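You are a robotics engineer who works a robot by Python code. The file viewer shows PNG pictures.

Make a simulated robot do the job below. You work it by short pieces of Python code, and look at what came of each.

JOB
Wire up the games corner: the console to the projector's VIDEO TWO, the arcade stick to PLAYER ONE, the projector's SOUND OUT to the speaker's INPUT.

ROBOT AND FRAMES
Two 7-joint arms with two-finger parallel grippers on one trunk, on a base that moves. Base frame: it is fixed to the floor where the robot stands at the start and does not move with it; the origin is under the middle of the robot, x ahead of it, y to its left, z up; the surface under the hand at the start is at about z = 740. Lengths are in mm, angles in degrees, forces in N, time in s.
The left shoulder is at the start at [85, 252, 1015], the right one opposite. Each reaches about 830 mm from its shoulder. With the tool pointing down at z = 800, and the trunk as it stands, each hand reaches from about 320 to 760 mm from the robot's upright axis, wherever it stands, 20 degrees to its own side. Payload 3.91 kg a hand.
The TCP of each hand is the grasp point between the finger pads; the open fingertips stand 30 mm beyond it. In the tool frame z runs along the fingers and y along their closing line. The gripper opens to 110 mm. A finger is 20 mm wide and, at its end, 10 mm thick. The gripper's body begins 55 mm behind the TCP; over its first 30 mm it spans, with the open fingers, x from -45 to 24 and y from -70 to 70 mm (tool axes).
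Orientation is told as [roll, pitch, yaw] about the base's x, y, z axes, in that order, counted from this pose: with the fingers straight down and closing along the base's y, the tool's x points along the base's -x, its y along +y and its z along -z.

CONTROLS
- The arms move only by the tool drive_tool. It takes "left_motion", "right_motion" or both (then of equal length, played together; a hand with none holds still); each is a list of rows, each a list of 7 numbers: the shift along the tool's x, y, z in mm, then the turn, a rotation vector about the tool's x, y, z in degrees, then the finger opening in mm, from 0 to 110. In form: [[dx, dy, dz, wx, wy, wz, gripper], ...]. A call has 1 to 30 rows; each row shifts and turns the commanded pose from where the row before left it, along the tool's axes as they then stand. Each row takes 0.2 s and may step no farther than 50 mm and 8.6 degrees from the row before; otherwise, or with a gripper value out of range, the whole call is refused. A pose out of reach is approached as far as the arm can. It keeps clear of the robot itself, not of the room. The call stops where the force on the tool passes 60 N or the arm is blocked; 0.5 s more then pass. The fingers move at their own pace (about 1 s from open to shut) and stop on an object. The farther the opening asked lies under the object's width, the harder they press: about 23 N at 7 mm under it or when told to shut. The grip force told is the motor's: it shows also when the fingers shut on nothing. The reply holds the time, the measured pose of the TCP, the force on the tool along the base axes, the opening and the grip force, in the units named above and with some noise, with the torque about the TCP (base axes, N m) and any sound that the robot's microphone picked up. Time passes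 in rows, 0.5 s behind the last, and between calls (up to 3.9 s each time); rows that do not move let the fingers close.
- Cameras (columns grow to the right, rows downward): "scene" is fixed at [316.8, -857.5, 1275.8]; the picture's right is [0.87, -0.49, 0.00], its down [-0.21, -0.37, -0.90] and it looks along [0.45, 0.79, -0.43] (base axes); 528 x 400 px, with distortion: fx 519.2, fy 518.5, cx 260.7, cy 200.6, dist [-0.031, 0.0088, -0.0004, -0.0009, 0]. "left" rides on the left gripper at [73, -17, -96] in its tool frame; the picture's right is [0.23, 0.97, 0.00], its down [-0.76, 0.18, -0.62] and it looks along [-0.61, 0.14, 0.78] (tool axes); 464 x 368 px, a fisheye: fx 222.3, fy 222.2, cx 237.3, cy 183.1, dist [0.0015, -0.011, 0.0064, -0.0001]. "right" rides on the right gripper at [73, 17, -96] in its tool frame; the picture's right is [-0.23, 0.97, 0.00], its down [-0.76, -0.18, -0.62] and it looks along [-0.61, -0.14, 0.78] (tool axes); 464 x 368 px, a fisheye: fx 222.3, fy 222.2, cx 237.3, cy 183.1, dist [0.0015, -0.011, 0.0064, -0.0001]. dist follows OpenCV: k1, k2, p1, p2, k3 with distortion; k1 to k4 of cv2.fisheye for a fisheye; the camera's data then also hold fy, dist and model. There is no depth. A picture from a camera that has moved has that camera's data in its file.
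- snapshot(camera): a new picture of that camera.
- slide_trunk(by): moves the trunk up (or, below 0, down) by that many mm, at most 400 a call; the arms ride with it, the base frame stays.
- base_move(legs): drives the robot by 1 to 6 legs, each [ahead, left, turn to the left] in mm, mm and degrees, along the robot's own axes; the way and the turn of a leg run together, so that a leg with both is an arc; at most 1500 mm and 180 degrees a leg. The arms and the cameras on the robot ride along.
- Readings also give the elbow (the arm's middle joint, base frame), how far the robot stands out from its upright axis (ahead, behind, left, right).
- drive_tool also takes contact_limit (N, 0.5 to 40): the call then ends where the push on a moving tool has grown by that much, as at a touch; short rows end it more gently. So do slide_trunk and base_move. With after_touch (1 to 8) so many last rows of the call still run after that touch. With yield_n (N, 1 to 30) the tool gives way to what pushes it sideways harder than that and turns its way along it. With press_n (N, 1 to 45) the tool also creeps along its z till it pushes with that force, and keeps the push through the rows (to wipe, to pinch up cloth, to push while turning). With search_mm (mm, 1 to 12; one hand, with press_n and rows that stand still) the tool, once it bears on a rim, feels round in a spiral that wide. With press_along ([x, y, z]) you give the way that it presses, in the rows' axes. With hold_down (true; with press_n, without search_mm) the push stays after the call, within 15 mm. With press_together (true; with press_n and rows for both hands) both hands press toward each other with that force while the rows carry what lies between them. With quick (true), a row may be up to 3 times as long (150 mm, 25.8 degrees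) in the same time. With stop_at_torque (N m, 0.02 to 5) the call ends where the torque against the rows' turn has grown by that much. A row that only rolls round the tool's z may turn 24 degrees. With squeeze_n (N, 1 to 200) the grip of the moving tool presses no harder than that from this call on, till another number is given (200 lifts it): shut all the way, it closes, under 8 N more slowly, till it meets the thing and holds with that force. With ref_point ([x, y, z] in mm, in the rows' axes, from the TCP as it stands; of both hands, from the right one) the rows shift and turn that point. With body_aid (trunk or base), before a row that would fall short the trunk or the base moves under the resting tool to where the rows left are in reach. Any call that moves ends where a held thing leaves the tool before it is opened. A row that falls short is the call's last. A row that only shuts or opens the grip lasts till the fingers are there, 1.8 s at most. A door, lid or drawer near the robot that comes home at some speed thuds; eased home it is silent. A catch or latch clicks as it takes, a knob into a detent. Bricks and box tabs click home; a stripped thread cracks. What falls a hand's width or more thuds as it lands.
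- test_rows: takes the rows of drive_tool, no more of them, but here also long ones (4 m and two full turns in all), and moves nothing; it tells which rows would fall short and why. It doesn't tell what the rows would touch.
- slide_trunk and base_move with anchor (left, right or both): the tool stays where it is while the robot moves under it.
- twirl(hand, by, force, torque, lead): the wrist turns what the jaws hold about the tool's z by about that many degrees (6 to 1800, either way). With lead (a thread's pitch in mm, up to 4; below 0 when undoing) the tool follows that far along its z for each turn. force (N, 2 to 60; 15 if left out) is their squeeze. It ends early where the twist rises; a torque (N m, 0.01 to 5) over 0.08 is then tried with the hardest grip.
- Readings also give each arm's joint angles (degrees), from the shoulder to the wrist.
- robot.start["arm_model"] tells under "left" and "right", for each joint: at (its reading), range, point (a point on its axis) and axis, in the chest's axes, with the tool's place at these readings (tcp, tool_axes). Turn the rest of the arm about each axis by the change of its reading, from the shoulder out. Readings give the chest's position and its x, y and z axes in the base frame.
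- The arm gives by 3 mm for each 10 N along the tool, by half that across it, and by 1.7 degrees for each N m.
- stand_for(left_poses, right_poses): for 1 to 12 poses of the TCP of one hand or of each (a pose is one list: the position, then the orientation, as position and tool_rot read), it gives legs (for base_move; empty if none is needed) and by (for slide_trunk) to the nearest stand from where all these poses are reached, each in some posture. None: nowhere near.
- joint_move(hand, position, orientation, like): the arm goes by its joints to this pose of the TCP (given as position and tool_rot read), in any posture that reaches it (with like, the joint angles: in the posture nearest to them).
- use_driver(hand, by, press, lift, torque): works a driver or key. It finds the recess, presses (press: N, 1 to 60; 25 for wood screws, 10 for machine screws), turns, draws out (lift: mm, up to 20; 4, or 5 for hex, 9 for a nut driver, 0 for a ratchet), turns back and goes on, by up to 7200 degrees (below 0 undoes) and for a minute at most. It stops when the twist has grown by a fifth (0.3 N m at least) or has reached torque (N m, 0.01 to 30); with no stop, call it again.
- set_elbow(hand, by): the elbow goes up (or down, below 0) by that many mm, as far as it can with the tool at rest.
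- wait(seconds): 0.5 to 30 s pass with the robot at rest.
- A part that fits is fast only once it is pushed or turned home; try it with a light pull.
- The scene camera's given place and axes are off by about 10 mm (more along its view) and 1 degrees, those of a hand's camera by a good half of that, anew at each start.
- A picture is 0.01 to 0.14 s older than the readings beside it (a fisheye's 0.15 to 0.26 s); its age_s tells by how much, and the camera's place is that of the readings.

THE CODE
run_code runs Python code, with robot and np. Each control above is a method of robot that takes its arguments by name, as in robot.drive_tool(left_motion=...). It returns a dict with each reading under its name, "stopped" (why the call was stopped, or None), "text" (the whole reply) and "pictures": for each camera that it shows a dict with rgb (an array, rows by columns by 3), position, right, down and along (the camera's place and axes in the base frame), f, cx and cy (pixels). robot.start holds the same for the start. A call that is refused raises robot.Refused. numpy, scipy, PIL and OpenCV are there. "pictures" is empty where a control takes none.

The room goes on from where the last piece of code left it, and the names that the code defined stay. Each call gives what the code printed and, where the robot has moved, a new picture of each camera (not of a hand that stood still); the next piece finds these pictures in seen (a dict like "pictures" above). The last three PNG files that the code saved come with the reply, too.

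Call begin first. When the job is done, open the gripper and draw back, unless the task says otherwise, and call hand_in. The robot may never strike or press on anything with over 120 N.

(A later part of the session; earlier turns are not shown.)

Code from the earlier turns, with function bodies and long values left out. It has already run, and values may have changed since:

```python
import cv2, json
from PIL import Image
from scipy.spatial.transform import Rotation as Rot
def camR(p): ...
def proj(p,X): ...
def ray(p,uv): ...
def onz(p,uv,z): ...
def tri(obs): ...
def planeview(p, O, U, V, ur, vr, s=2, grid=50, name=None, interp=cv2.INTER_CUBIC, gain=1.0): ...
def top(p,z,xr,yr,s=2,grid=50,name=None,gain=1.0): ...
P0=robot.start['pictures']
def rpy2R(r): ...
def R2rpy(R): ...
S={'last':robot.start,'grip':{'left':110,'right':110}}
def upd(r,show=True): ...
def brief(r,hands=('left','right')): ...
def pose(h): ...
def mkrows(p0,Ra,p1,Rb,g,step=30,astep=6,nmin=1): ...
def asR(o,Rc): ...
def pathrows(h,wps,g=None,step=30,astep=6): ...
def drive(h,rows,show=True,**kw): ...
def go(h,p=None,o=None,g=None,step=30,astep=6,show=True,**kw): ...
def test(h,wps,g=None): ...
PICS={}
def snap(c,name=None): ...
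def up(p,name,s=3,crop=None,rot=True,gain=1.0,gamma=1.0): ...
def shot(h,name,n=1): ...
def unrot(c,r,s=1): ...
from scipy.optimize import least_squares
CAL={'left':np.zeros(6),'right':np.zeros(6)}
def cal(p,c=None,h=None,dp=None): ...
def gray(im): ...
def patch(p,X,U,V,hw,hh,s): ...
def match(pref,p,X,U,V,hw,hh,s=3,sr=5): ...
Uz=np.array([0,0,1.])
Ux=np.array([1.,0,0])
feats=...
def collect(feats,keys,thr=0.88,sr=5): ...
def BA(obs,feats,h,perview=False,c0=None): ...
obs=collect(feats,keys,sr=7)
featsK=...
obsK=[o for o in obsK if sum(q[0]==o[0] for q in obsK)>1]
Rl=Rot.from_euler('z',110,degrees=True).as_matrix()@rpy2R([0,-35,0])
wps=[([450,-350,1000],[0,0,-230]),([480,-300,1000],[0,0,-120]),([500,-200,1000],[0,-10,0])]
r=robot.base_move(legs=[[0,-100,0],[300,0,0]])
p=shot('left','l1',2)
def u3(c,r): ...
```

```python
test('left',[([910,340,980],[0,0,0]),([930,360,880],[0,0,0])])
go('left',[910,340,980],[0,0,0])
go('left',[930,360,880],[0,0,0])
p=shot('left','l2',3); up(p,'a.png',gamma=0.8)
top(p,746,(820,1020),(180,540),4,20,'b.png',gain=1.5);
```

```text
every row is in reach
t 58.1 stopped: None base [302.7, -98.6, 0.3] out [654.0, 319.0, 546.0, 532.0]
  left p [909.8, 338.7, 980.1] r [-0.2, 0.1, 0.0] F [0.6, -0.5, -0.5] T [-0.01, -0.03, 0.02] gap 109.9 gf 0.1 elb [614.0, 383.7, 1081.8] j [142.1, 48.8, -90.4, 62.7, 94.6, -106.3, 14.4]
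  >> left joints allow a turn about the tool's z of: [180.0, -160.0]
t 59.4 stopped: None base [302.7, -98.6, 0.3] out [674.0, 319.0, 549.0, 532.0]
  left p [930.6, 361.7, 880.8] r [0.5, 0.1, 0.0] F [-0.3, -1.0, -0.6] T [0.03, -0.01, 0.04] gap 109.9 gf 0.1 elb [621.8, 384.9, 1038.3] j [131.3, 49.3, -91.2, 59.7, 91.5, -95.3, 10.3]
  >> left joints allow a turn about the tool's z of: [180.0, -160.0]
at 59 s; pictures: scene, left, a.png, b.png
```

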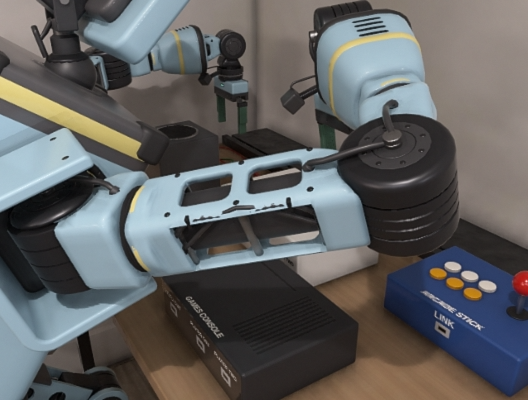

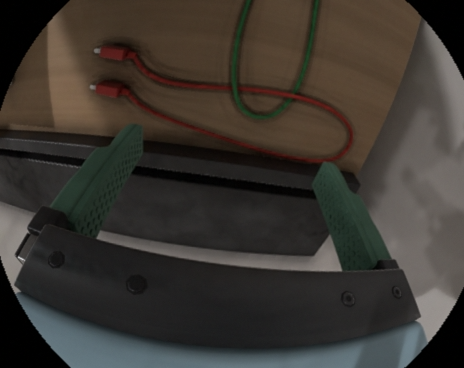

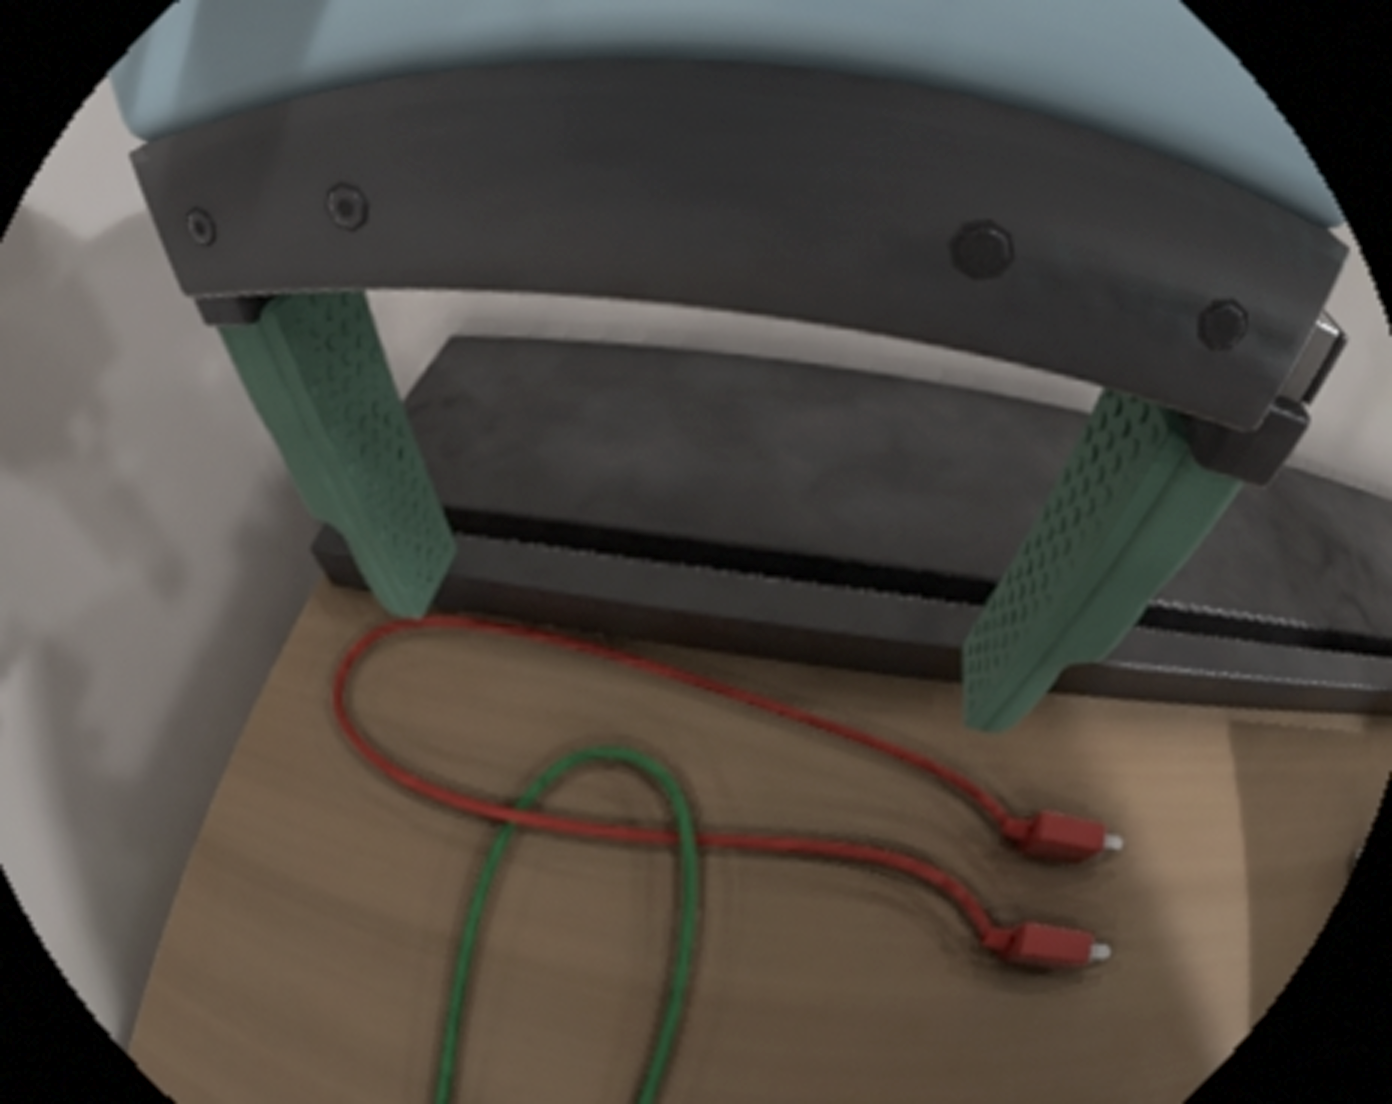

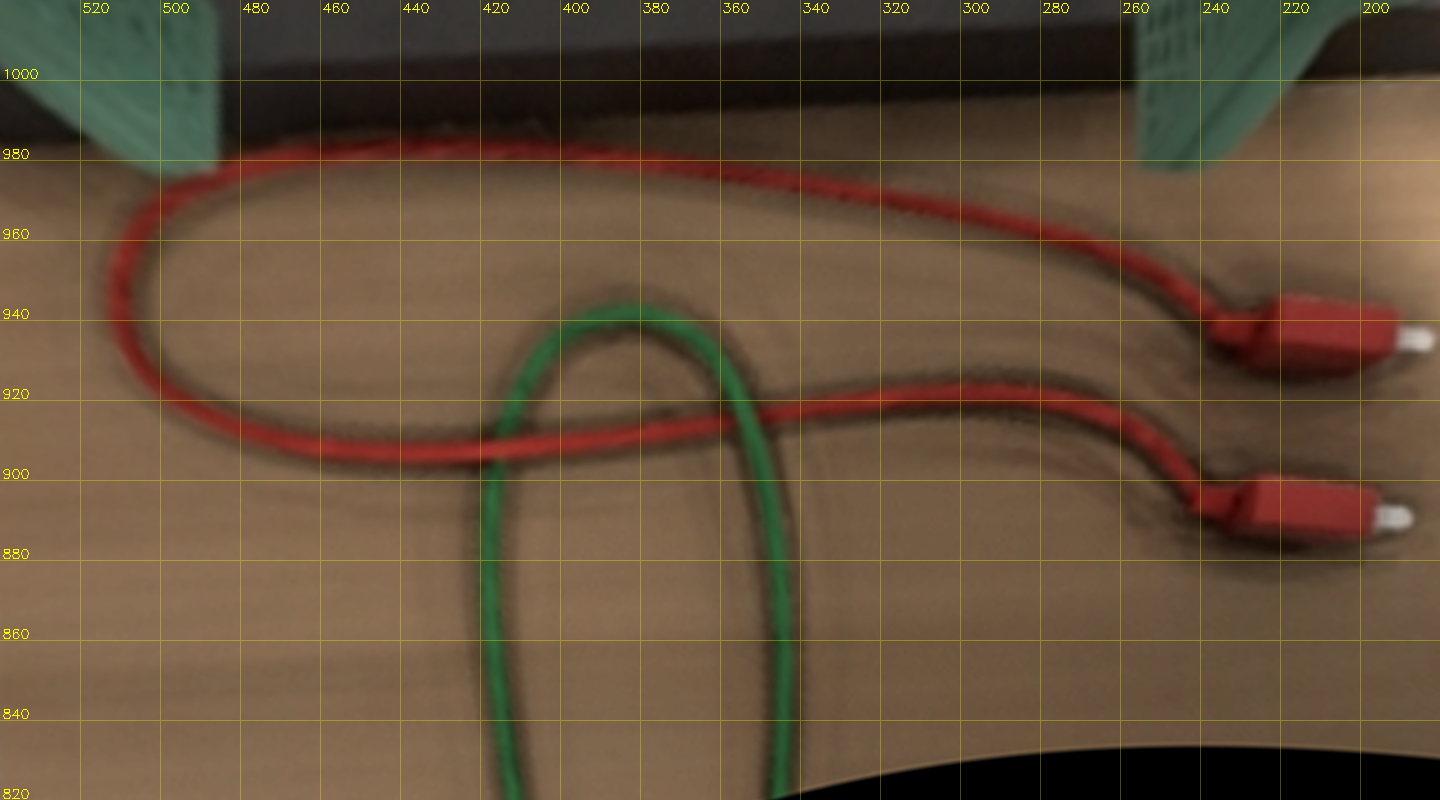

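```python
def mount(h):
    sg=1 if h=='right' else -1
    t=np.array([73,17.*sg,-96]); 
    al=np.array([-0.6069,-0.1421*sg,0.782]); rt=np.array([-0.2275*sg,0.9738,0]); al/=np.linalg.norm(al); rt-=al*(al@rt); rt/=np.linalg.norm(rt)
    dn=np.cross(al,rt)
    p=dict(P0[h]); p.update(position=t,right=rt,down=dn,along=al,hand=h); return p
corn=np.array([[10,55,30],[-10,55,30],[10,-55,30],[-10,-55,30]],float)
def mark(p,im,pts,name=None,s=6,crop=(60,100,420,280),cols=None,gamma=0.7):
    big=cv2.resize(im[crop[1]:crop[3],crop[0]:crop[2]],None,fx=s,fy=s,interpolation=cv2.INTER_CUBIC)
    big=((big/255.)**gamma*255).astype(np.uint8)
    for j,uvs in enumerate(pts):
        for uv in np.atleast_2d(uvs):
            c=(int(round((uv[0]-crop[0]+.5)*s-.5)),int(round((uv[1]-crop[1]+.5)*s-.5))); cv2.circle(big,c,2,[(255,0,0),(255,255,0),(0,255,255)][j%3],-1)
    if name: Image.fromarray(big).save(name)
    return big
a=mark(None,PICS['r3']['rgb'],[proj(mount('right'),corn),proj(cal(mount('right')),corn)],s=5,crop=(100,110,400,230))
b=mark(None,PICS['l2']['rgb'],[proj(mount('left'),corn)],s=5,crop=(80,110,380,230))
Image.fromarray(np.vstack([a,b])).save('a.png')
print(proj(mount('right'),corn),proj(cal(mount('right')),corn),proj(mount('left'),corn))
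```

```text
[[318.28 124.3 ]
 [319.34 150.71]
 [157.08 157.56]
 [168.13 179.69]] [[316.38 127.65]
 [317.21 154.2 ]
 [153.45 159.4 ]
 [164.6  181.48]] [[317.52 157.56]
 [306.47 179.69]
 [156.32 124.3 ]
 [155.26 150.71]]
at 59 s; pictures: a.png
```

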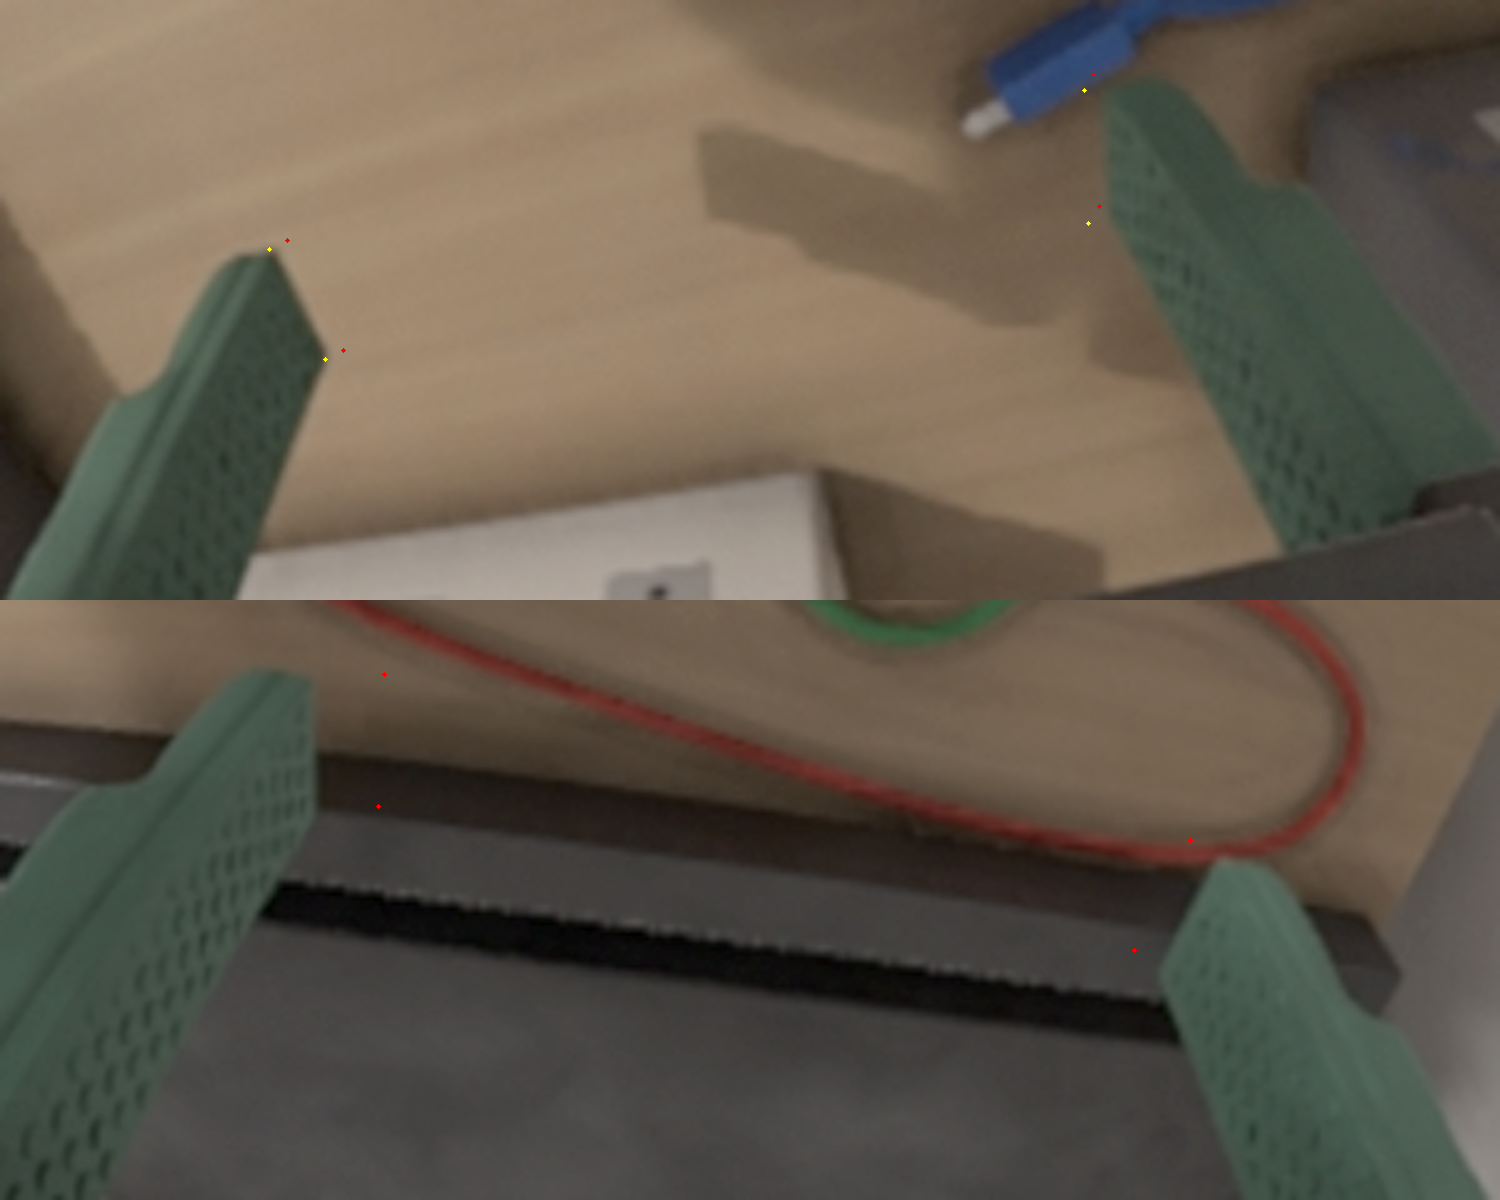

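```python
FO={}
for g in(70,30,110):
    r=robot.drive_tool(left_motion=[[0,0,0,0,0,0,g]]*5,right_motion=[[0,0,0,0,0,0,g]]*5); upd(r,False)
    for h in('left','right'):
        p=shot(h,f'f{h}{g}',3); p['gap']=r[h+'_finger_gap']; print(h,p['gap'])
def gridcrop(im,cx,cy,hw=20,s=10,gamma=0.6):
    cx=int(cx);cy=int(cy)
    big=cv2.resize(im[cy-hw:cy+hw,cx-hw:cx+hw],None,fx=s,fy=s,interpolation=cv2.INTER_CUBIC)
    big=((big/255.)**gamma*255).astype(np.uint8); ov=big.copy()
    for u in range(cx-hw,cx+hw):
        if u%5==0:
            c=int((u-cx+hw+.5)*s); cv2.line(ov,(c,0),(c,big.shape[0]),(255,255,0),1); 
            if u%10==0: cv2.putText(big,str(u),(c+1,12),0,0.4,(255,255,255),1); cv2.putText(ov,str(u),(c+1,12),0,0.4,(255,255,255),1)
    for v in range(cy-hw,cy+hw):
        if v%5==0:
            c=int((v-cy+hw+.5)*s); cv2.line(ov,(0,c),(big.shape[1],c),(255,255,0),1)
            if v%10==0: cv2.putText(big,str(v),(1,c-1),0,0.4,(255,255,255),1); cv2.putText(ov,str(v),(1,c-1),0,0.4,(255,255,255),1)
    return cv2.addWeighted(big,0.75,ov,0.25,0)
for h,nm in(('left','a.png'),('right','b.png')):
    rows=[]
    for sg in(1,-1):
        row=[]
        for g in(110,70,30):
            uv=proj(mount(h),[0,sg*g/2*(1.1 if h=='left' else 1.03),30])[0]
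            row.append(gridcrop(PICS[f'f{h}{g}']['rgb'],uv[0],uv[1]+3,25,10))
        rows.append(np.hstack(row))
    Image.fromarray(np.vstack(rows)).save(nm)
```

```text
left 70.0
right 70.1
left 30.0
right 29.8
left 109.9
right 109.9
at 65 s; pictures: scene, a.png, b.png
```

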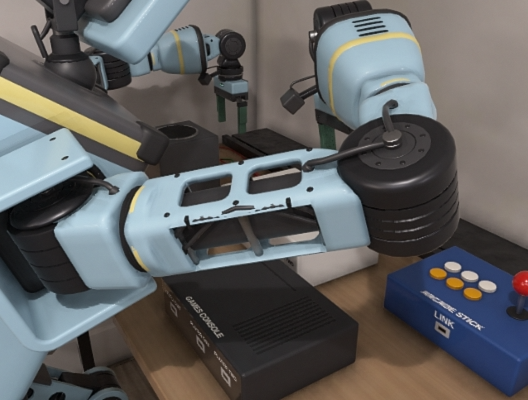

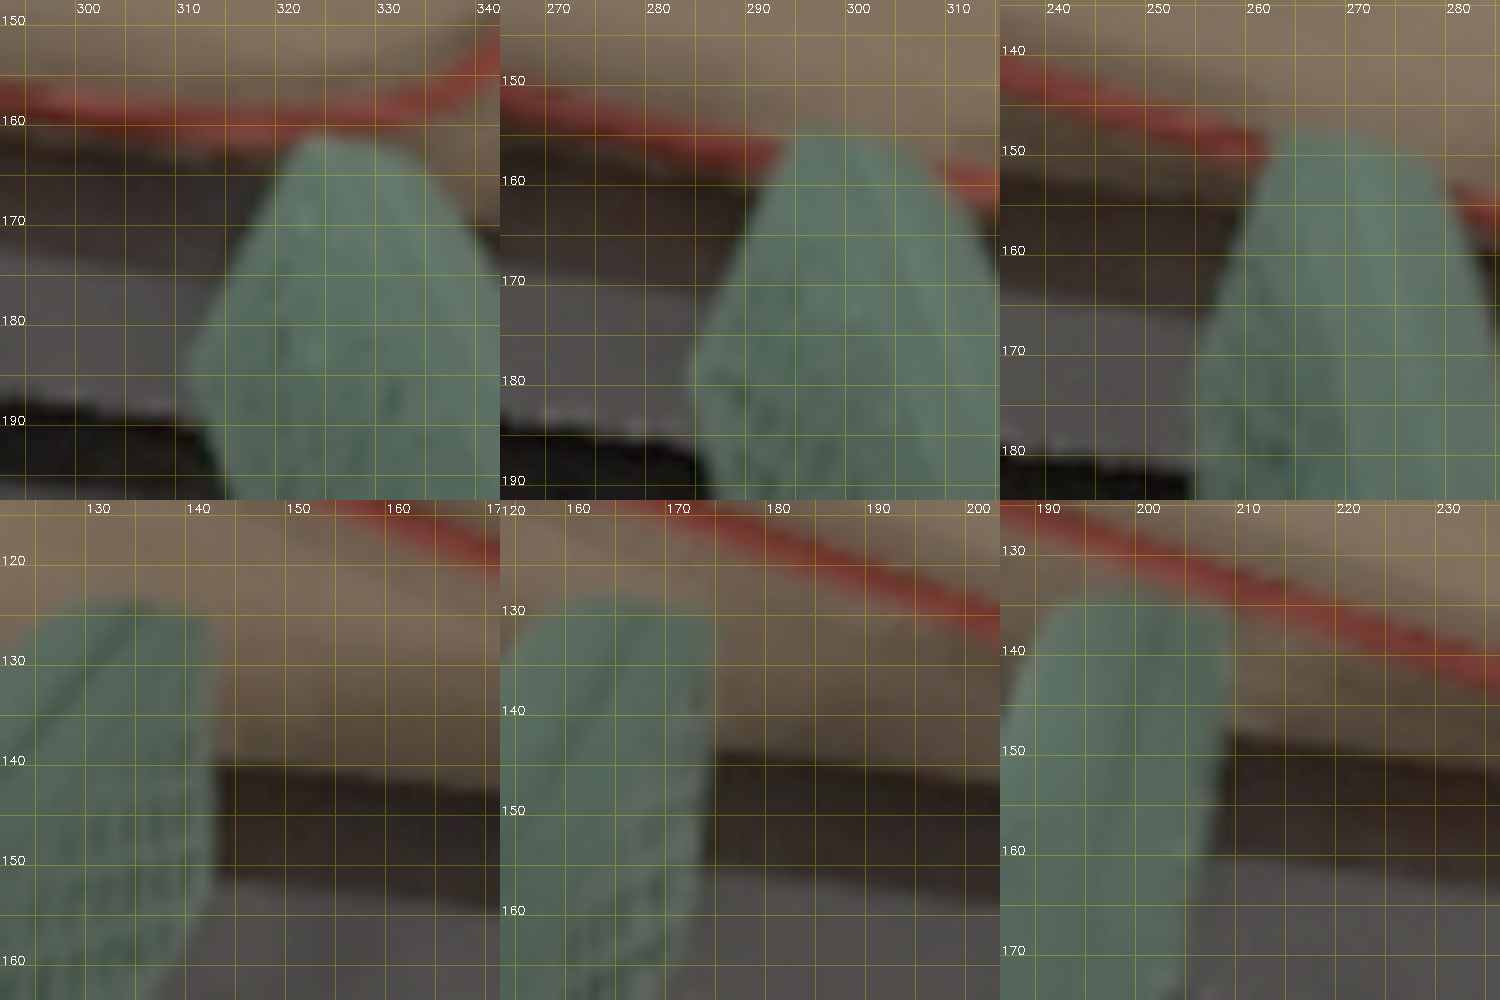

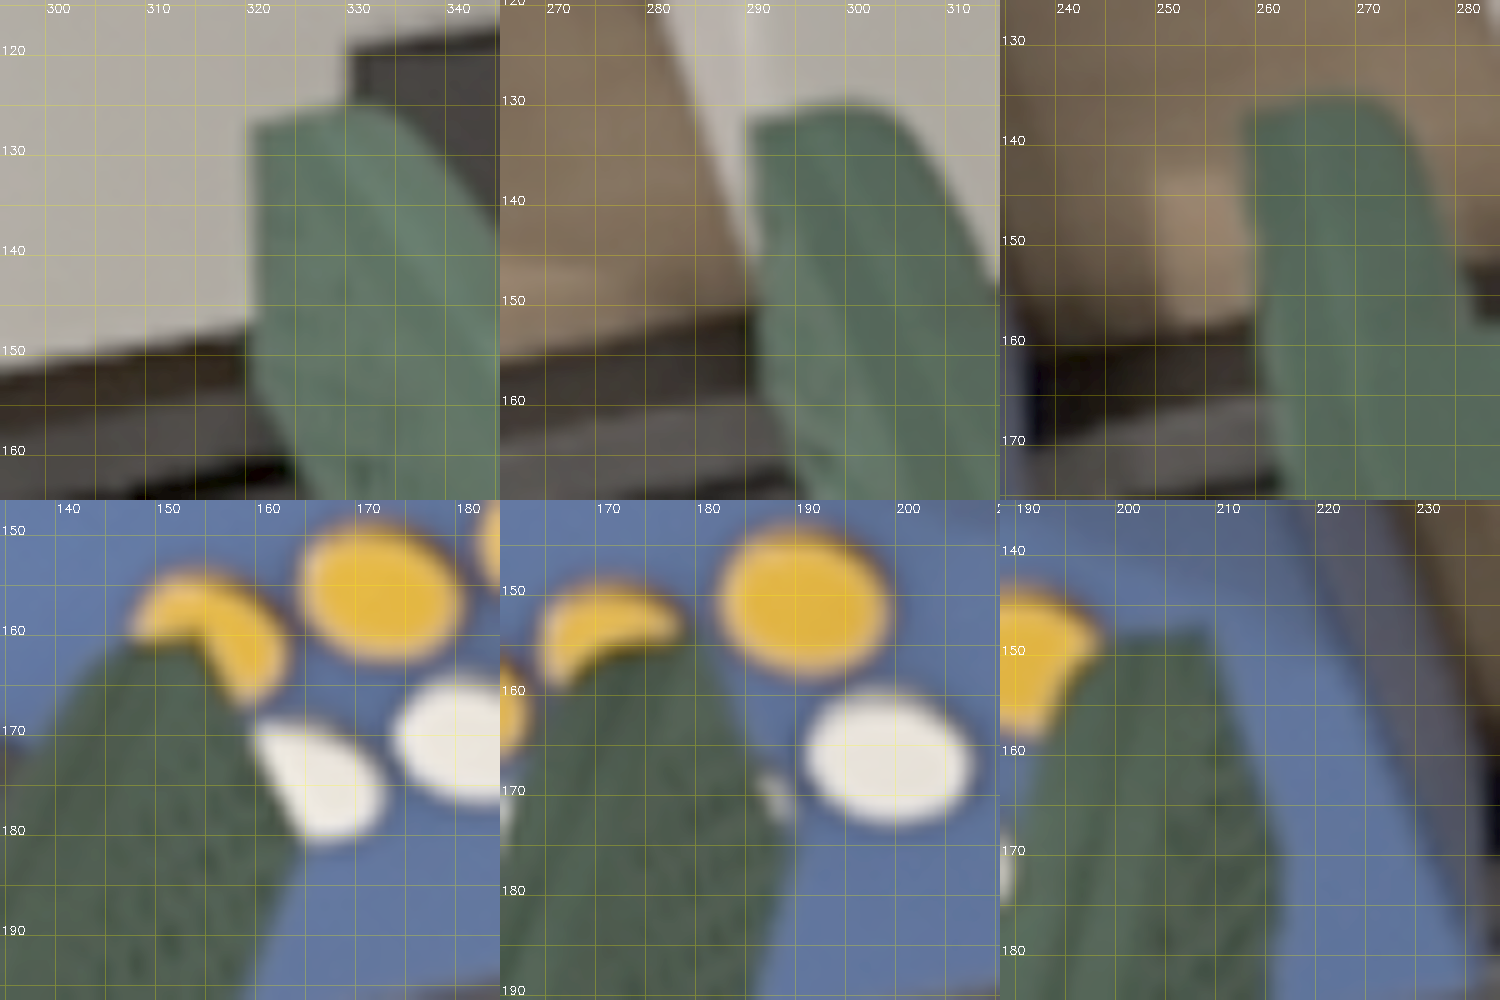

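```python
FC={'left':[(1,110,1,322.3,161.0),(1,110,-1,311.2,184.5),(1,70,1,294.5,154.0),(1,70,-1,284.2,179.0),(1,30,1,263.0,147.0),(1,30,-1,253.9,173.5),(-1,110,1,143.0,125.5),(-1,110,-1,142.8,153.5),(-1,70,1,175.0,130.0),(-1,70,-1,172.9,158.5),(-1,30,1,209.7,136.0)],
'right':[(1,110,1,320.3,126.8),(1,110,-1,320.6,153.3),(1,70,1,290.1,131.4),(1,70,-1,291.8,158.0),(1,30,1,258.3,136.8),(-1,110,1,154.0,160.0),(-1,110,-1,165.0,181.2),(-1,70,1,180.0,154.0),(-1,70,-1,190.2,175.5),(-1,30,1,209.2,147.2),(-1,30,-1,217.2,171.5)]}
def fres(h,c,fw=10,fz=30,dg=0):
    m=cal(mount(h),c,h); a=np.array(FC[h])
    X=np.stack([a[:,2]*fw,a[:,0]*(a[:,1]/2+dg),np.full(len(a),fz)],1)
    return (proj(m,X)-a[:,3:]).ravel()
for h in FC:
    s=least_squares(lambda x:np.concatenate([fres(h,x[:6],x[6],30,x[7])/0.4,x[:3]/8,x[3:6]/0.6,[(x[6]-10)/0.5,x[7]/0.5]]),[0]*6+[10,0])
    print(h,s.x,np.sqrt(np.diag(np.linalg.inv(s.jac.T@s.jac))),fres(h,s.x[:6],s.x[6],30,s.x[7]).std())
    if h=='left': CAL[h]=s.x[:6]
def BA2(obs,feats,h):
    fs=sorted({o[0] for o in obs}); ks=sorted({o[1] for o in obs}); nf=len(fs)
    x0=np.concatenate([CAL[h]]+[np.array(feats[f][0],float) for f in fs]+[np.zeros(6*len(ks)),[10,30,0]])
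    byk={k:([fs.index(o[0]) for o in obs if o[1]==k],np.array([o[2] for o in obs if o[1]==k])) for k in ks}
    def res(x):
        Xs=x[6:6+3*nf].reshape(-1,3); dp=x[6+3*nf:-3].reshape(-1,6)
        r=[((proj(cal(PICS[k],x[:6],h,dp[i]),Xs[byk[k][0]])-byk[k][1])/0.12).ravel() for i,k in enumerate(ks)]
        return np.concatenate(r+[x[:3]/8,x[3:6]/0.6,(dp/np.array([.7,.7,.7,.2,.2,.2])).ravel(),fres(h,x[:6],*x[-3:])/0.4,[(x[-3]-10)/.5,(x[-2]-30)/.3,x[-1]/.4]])
    s=least_squares(res,x0,loss='soft_l1'); cov=np.linalg.inv(s.jac.T@s.jac)
    print('cal',s.x[:6],'sd',np.sqrt(np.diag(cov))[:6],'finger',s.x[-3:],'fres',fres(h,s.x[:6],*s.x[-3:]).std(),'view sd',s.x[6+3*nf:-3].reshape(-1,6).std(0))
    return s.x[:6],{f:s.x[6+3*i:9+3*i] for i,f in enumerate(fs)},{k:s.x[6+3*nf+6*i:12+3*nf+6*i] for i,k in enumerate(ks)}
c4,PT,DP=BA2(obs+obsK,{**feats,**featsK},'right'); print(PT); CAL['right']=c4
top(cal(PICS['l2']),745,(820,1020),(180,540),4,20,'b.png',gain=1.5);
```

```text
left [ 3.08 -2.86 14.4   0.34 -0.32  0.23  9.72  0.63] [0.88 1.21 0.63 0.53 0.35 0.13 0.11 0.18] 0.221910354576927
right [-0.44 -2.54  2.36 -0.31  0.44 -0.37  9.74  0.71] [1.03 1.34 0.73 0.53 0.38 0.14 0.11 0.19] 0.3562675308331224
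cal [ 0.89 -2.61  2.09 -0.34 -0.04 -0.49] sd [0.47 0.45 0.64 0.16 0.17 0.12] finger [ 9.8  29.96  0.8 ] fres 0.37917958736376034 view sd [0.6  0.39 0.63 0.1  0.14 0.27]
{'IN': array([654.47, 206.9 , 776.35]), 'P1': array([ 534.19, -317.09,  778.12]), 'PH': array([649.26, 282.5 , 773.5 ]), 'SI': array([742.65,   5.93, 777.12]), 'SO': array([742.73, -61.46, 777.61]), 'V1': array([ 743.42, -135.6 ,  777.21]), 'VO': array([ 530.01, -222.02,  777.89]), 'tIN': array([742.75, -14.16, 795.41]), 'tON': array([ 535.16, -335.67,  795.71]), 'tONE': array([ 743.96, -153.58,  795.03]), 'tOUT': array([743.26, -80.74, 795.88]), 'tPL2': array([ 536.42, -368.24,  797.06]), 'tPLA': array([ 533.46, -299.64,  796.13]), 'tS': array([742.2 ,  24.83, 795.27]), 'tS2': array([743.03, -43.51, 795.62]), 'tUT': array([ 531.57, -244.87,  795.37]), 'tVI': array([ 743.75, -116.83,  794.78]), 'tVID': array([ 529.4 , -205.36,  795.86])}
at 65 s; pictures: b.png
```

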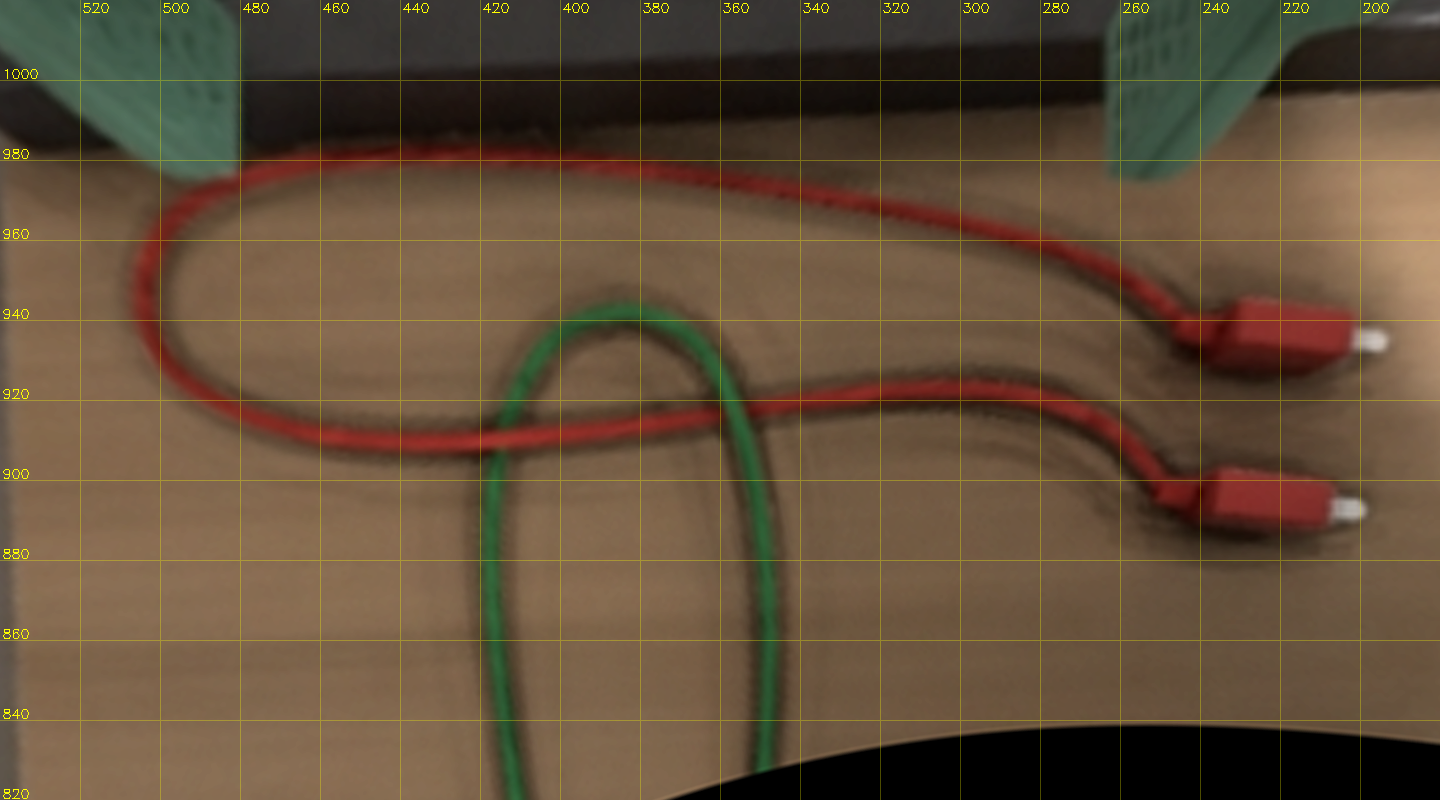

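```python
BOX={'speaker':([645,165,742],[797,322,912]),'projector':([742,-245,742],[935,46,843]),'console':([526,-428,742],[720,-167,813]),'stick':([850,-610,742],[1010,-350,815])}
def segbox(a,b,box):
    t=np.linspace(0,1,40)[:,None]; P=a+(b-a)*t
    d=np.maximum(np.maximum(np.array(box[0])-P,P-np.array(box[1])),0); return np.linalg.norm(d,axis=1).min()
def clear(h):
    p,R=pose(h); w=p-190*R[:,2]; e=np.array(S['last'][h+'_elbow']); cam=p+R@mount(h)['position']
    print(' wrist',w,'elbow',e,'cam',cam,'forearm dist',{k:round(segbox(e,w,b)) for k,b in BOX.items()},'chest',S['last']['chest position'])
test('left',[([942,384,880],[0,0,90]),([942,384,772],[0,0,90])],g=26)
r=go('left',[942,384,880],[0,0,90],g=26,astep=8); clear('left')
r=robot.set_elbow(hand='left',by=60); upd(r); clear('left')
r=go('left',[942,384,815],[0,0,90]); clear('left')
p=shot('left','l3',3)
top(cal(p),746,(880,1000),(300,460),7,10,'b.png',gain=1.5);
```

```text
every row is in reach
t 67.9 stopped: None base [302.7, -98.6, 0.3] out [697.0, 319.0, 547.0, 533.0]
  left p [943.3, 382.1, 879.9] r [0.2, 0.4, 89.9] F [-0.3, -0.1, -0.8] T [-0.03, 0.02, 0.02] gap 26.3 gf 0.0 elb [635.1, 374.6, 1041.3] j [130.7, 46.5, -91.1, 50.0, 91.5, -95.1, 93.6]
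  >> left joints allow a turn about the tool's z of: [260.0, -80.0]
 wrist [ 943.97  383.43 1069.89] elbow [ 635.1  374.6 1041.3] cam [960.51 309.74 976.35] forearm dist {'speaker': 140, 'projector': 391, 'console': 588, 'stick': 770} chest [369.8, -99.9, 1028.8]
t 69.6 stopped: None base [302.7, -98.6, 0.3] out [697.0, 319.0, 544.0, 533.0]
  left p [943.4, 382.0, 879.8] r [0.0, 0.4, 89.7] F [-0.5, 0.0, 1.6] T [0.02, -0.02, 0.0] gap 26.3 gf 0.1 elb [637.1, 355.1, 1103.6] j [149.1, 40.7, -136.6, 50.2, 124.0, -80.3, 88.8]
  right p [801.9, -301.2, 1001.1] r [0.1, -10.0, -0.1] F [0.4, 0.2, 0.2] T [-0.03, 0.0, 0.03] gap 109.9 gf 0.1 elb [631.2, -560.9, 1093.0] j [141.3, 44.3, -80.1, 108.7, -80.9, 102.0, -114.2]
 wrist [ 943.41  383.33 1069.8 ] elbow [ 637.1  355.1 1103.6] cam [960.02 309.58 976.31] forearm dist {'speaker': 180, 'projector': 405, 'console': 598, 'stick': 771} chest [371.2, -99.0, 1027.6]
t 71.9 stopped: None base [302.7, -98.6, 0.3] out [695.0, 319.0, 553.0, 532.0]
  left p [940.7, 386.2, 814.5] r [-0.1, -0.2, 90.3] F [0.2, 0.7, 0.7] T [0.0, 0.01, 0.03] gap 26.3 gf 0.1 elb [633.6, 369.0, 1064.0] j [141.3, 44.4, -127.7, 53.1, 115.4, -76.6, 92.2]
  >> left joints allow a turn about the tool's z of: [260.0, -80.0]
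 wrist [ 940.37  385.54 1004.5 ] elbow [ 633.6  369.  1064. ] cam [957.92 312.95 910.27] forearm dist {'speaker': 131, 'projector': 376, 'console': 589, 'stick': 759} chest [370.4, -100.1, 1021.6]
at 72 s; pictures: scene, left, b.png
```

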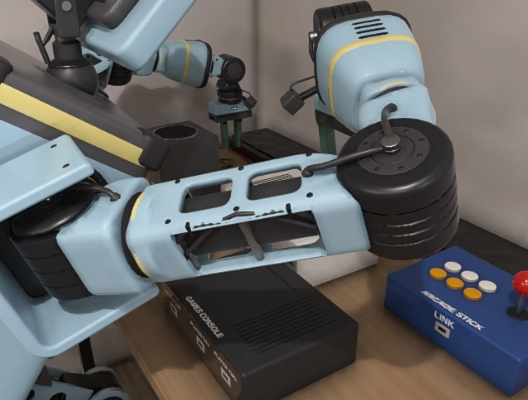

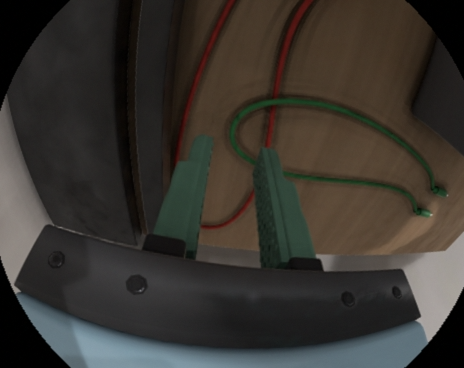

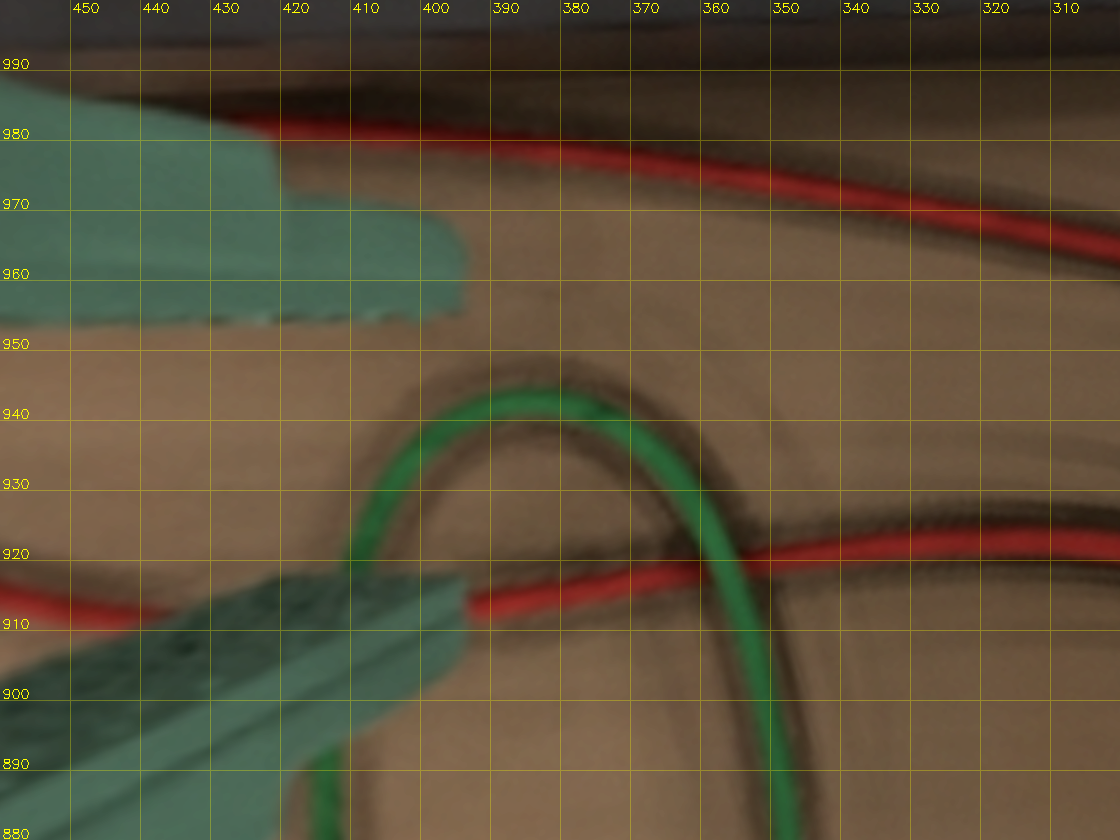

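```python
def rel(h,d,g=None,step=30,show=True,n=1,**kw):
    p,R=pose(h); g=S['grip'][h] if g is None else g
    return drive(h,mkrows(p,R,p+np.array(d,float),R,g,step,nmin=n),show,**kw)
def grip(h,g,n=3,show=True,**kw):
    return drive(h,[[0,0,0,0,0,0,g]]*n,show,**kw)
go('left',[942.5,384,785],[0,0,90],g=19); clear('left')
r=rel('left',[0,0,-20],step=1.0,contact_limit=4); clear('left')
p=shot('left','l4',3); up(p,'a.png',gamma=0.7)
```

```text
t 72.8 stopped: None base [302.7, -98.6, 0.3] out [697.0, 319.0, 552.0, 532.0]
  left p [941.7, 384.0, 784.4] r [-0.2, 0.3, 89.8] F [-0.1, -0.1, -0.6] T [0.01, 0.03, 0.0] gap 19.4 gf 0.0 elb [635.6, 368.3, 1037.7] j [134.8, 44.9, -120.6, 51.6, 111.0, -76.0, 92.1]
  >> left joints allow a turn about the tool's z of: [260.0, -80.0]
 wrist [941.04 385.   974.4 ] elbow [ 635.6  368.3 1037.7] cam [958.11 311.45 880.84] forearm dist {'speaker': 106, 'projector': 364, 'console': 578, 'stick': 751} chest [369.9, -98.1, 1020.7]
t 76.9 stopped: stopped in row 18 (left hand): the force on the tool changed by as much as was asked; the commanded pose now lies on the row's line, as far along as the tool got base [302.7, -98.6, 0.3] out [697.0, 319.0, 550.0, 532.0]
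  left p [942.1, 383.8, 769.5] r [0.0, 0.3, 89.8] F [0.7, 0.2, 0.3] T [0.02, -0.01, 0.0] gap 19.4 gf 0.1 elb [643.2, 367.7, 1033.5] j [133.3, 44.0, -122.0, 50.6, 112.3, -73.9, 91.5]
  >> left joints allow a turn about the tool's z of: [260.0, -80.0]
  >> stopped in row 18 (left hand): the force on the tool changed by as much as was asked; the commanded pose now lies on the row's line, as far along as the tool got
 wrist [942.1  384.79 959.5 ] elbow [ 643.2  367.7 1033.5] cam [958.85 311.24 865.88] forearm dist {'speaker': 98, 'projector': 358, 'console': 575, 'stick': 748} chest [369.4, -99.9, 1025.6]
at 77 s; pictures: scene, left, a.png
```

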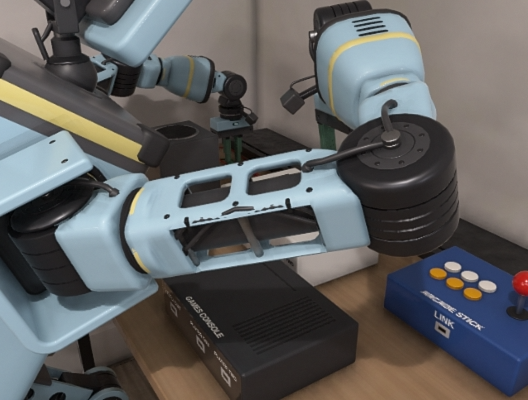

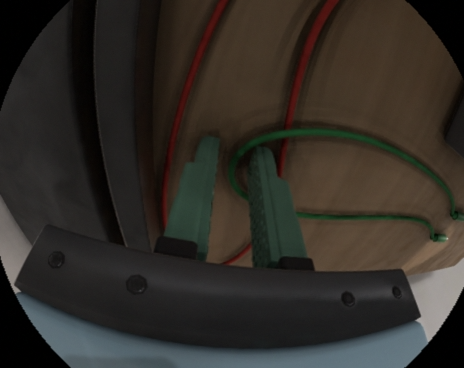

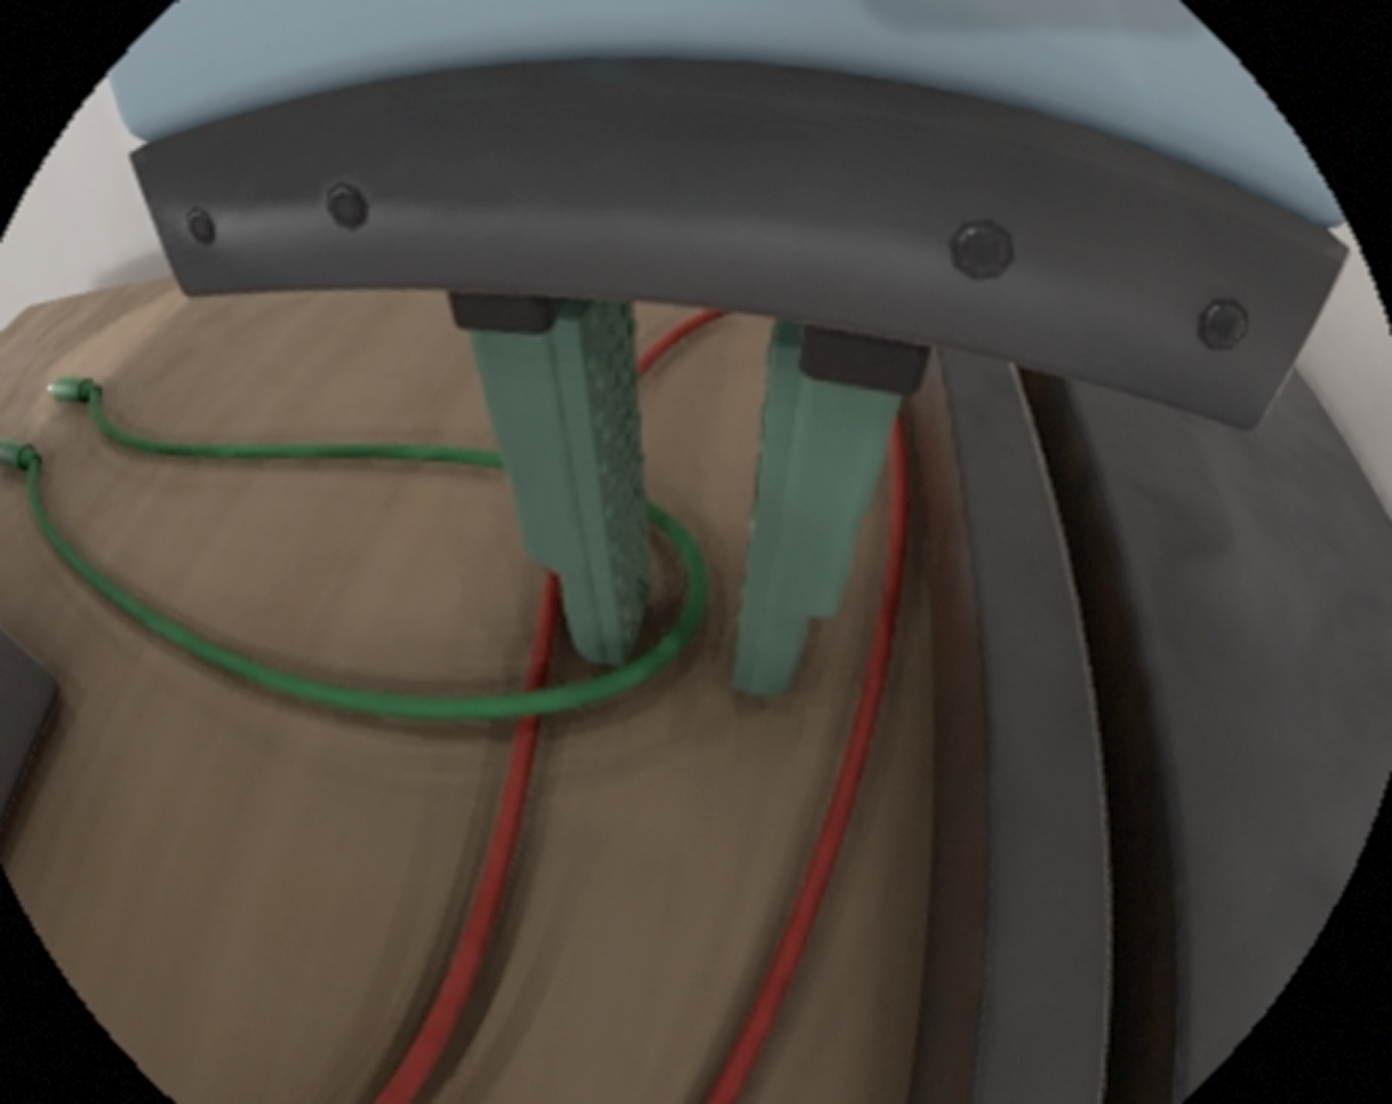

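```python
grip('left',0,5)
r=rel('left',[25,0,60],step=10)
p=shot('left','l5',2); up(p,'a.png',s=2,gamma=0.7)
r=rel('left',[15,0,70],step=10); clear('left')
p=shot('left','l6',2); up(p,'b.png',s=2,gamma=0.7)
```

```text
t 78.3 stopped: None base [302.7, -98.6, 0.3] out [697.0, 319.0, 550.0, 532.0]
  left p [942.0, 383.8, 769.5] r [0.0, 0.3, 89.8] F [0.7, -0.4, 0.1] T [0.02, -0.01, 0.01] gap 3.3 gf 23.3 elb [643.2, 367.7, 1033.5] j [133.3, 44.1, -122.0, 50.7, 112.3, -73.9, 91.5]
  >> left joints allow a turn about the tool's z of: [260.0, -80.0]
t 80.3 stopped: None base [302.7, -98.6, 0.3] out [722.0, 319.0, 534.0, 532.0]
  left p [967.0, 383.7, 830.8] r [0.0, 0.3, 89.8] F [-0.3, -0.2, 0.4] T [-0.01, 0.01, 0.02] gap 3.3 gf 23.2 elb [662.7, 336.4, 1047.6] j [135.0, 38.0, -118.5, 37.7, 113.0, -82.9, 86.1]
  >> left joints allow a turn about the tool's z of: [260.0, -90.0]
t 82.4 stopped: None base [302.7, -98.6, 0.3] out [736.0, 319.0, 530.0, 532.0]
  left p [981.5, 382.5, 900.4] r [0.0, 0.3, 89.8] F [-0.5, -0.7, -1.3] T [0.05, 0.03, 0.0] gap 3.3 gf 23.6 elb [696.2, 267.5, 1051.0] j [134.3, 25.0, -115.0, 9.1, 112.4, -95.1, 73.0]
  >> left joints allow a turn about the tool's z of: [240.0, -100.0]
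 wrist [ 981.5   383.49 1090.4 ] elbow [ 696.2  267.5 1051. ] cam [998.25 309.94 996.78] forearm dist {'speaker': 139, 'projector': 307, 'console': 495, 'stick': 679} chest [369.4, -99.9, 1025.6]
at 82 s; pictures: scene, left, a.png, b.png
```

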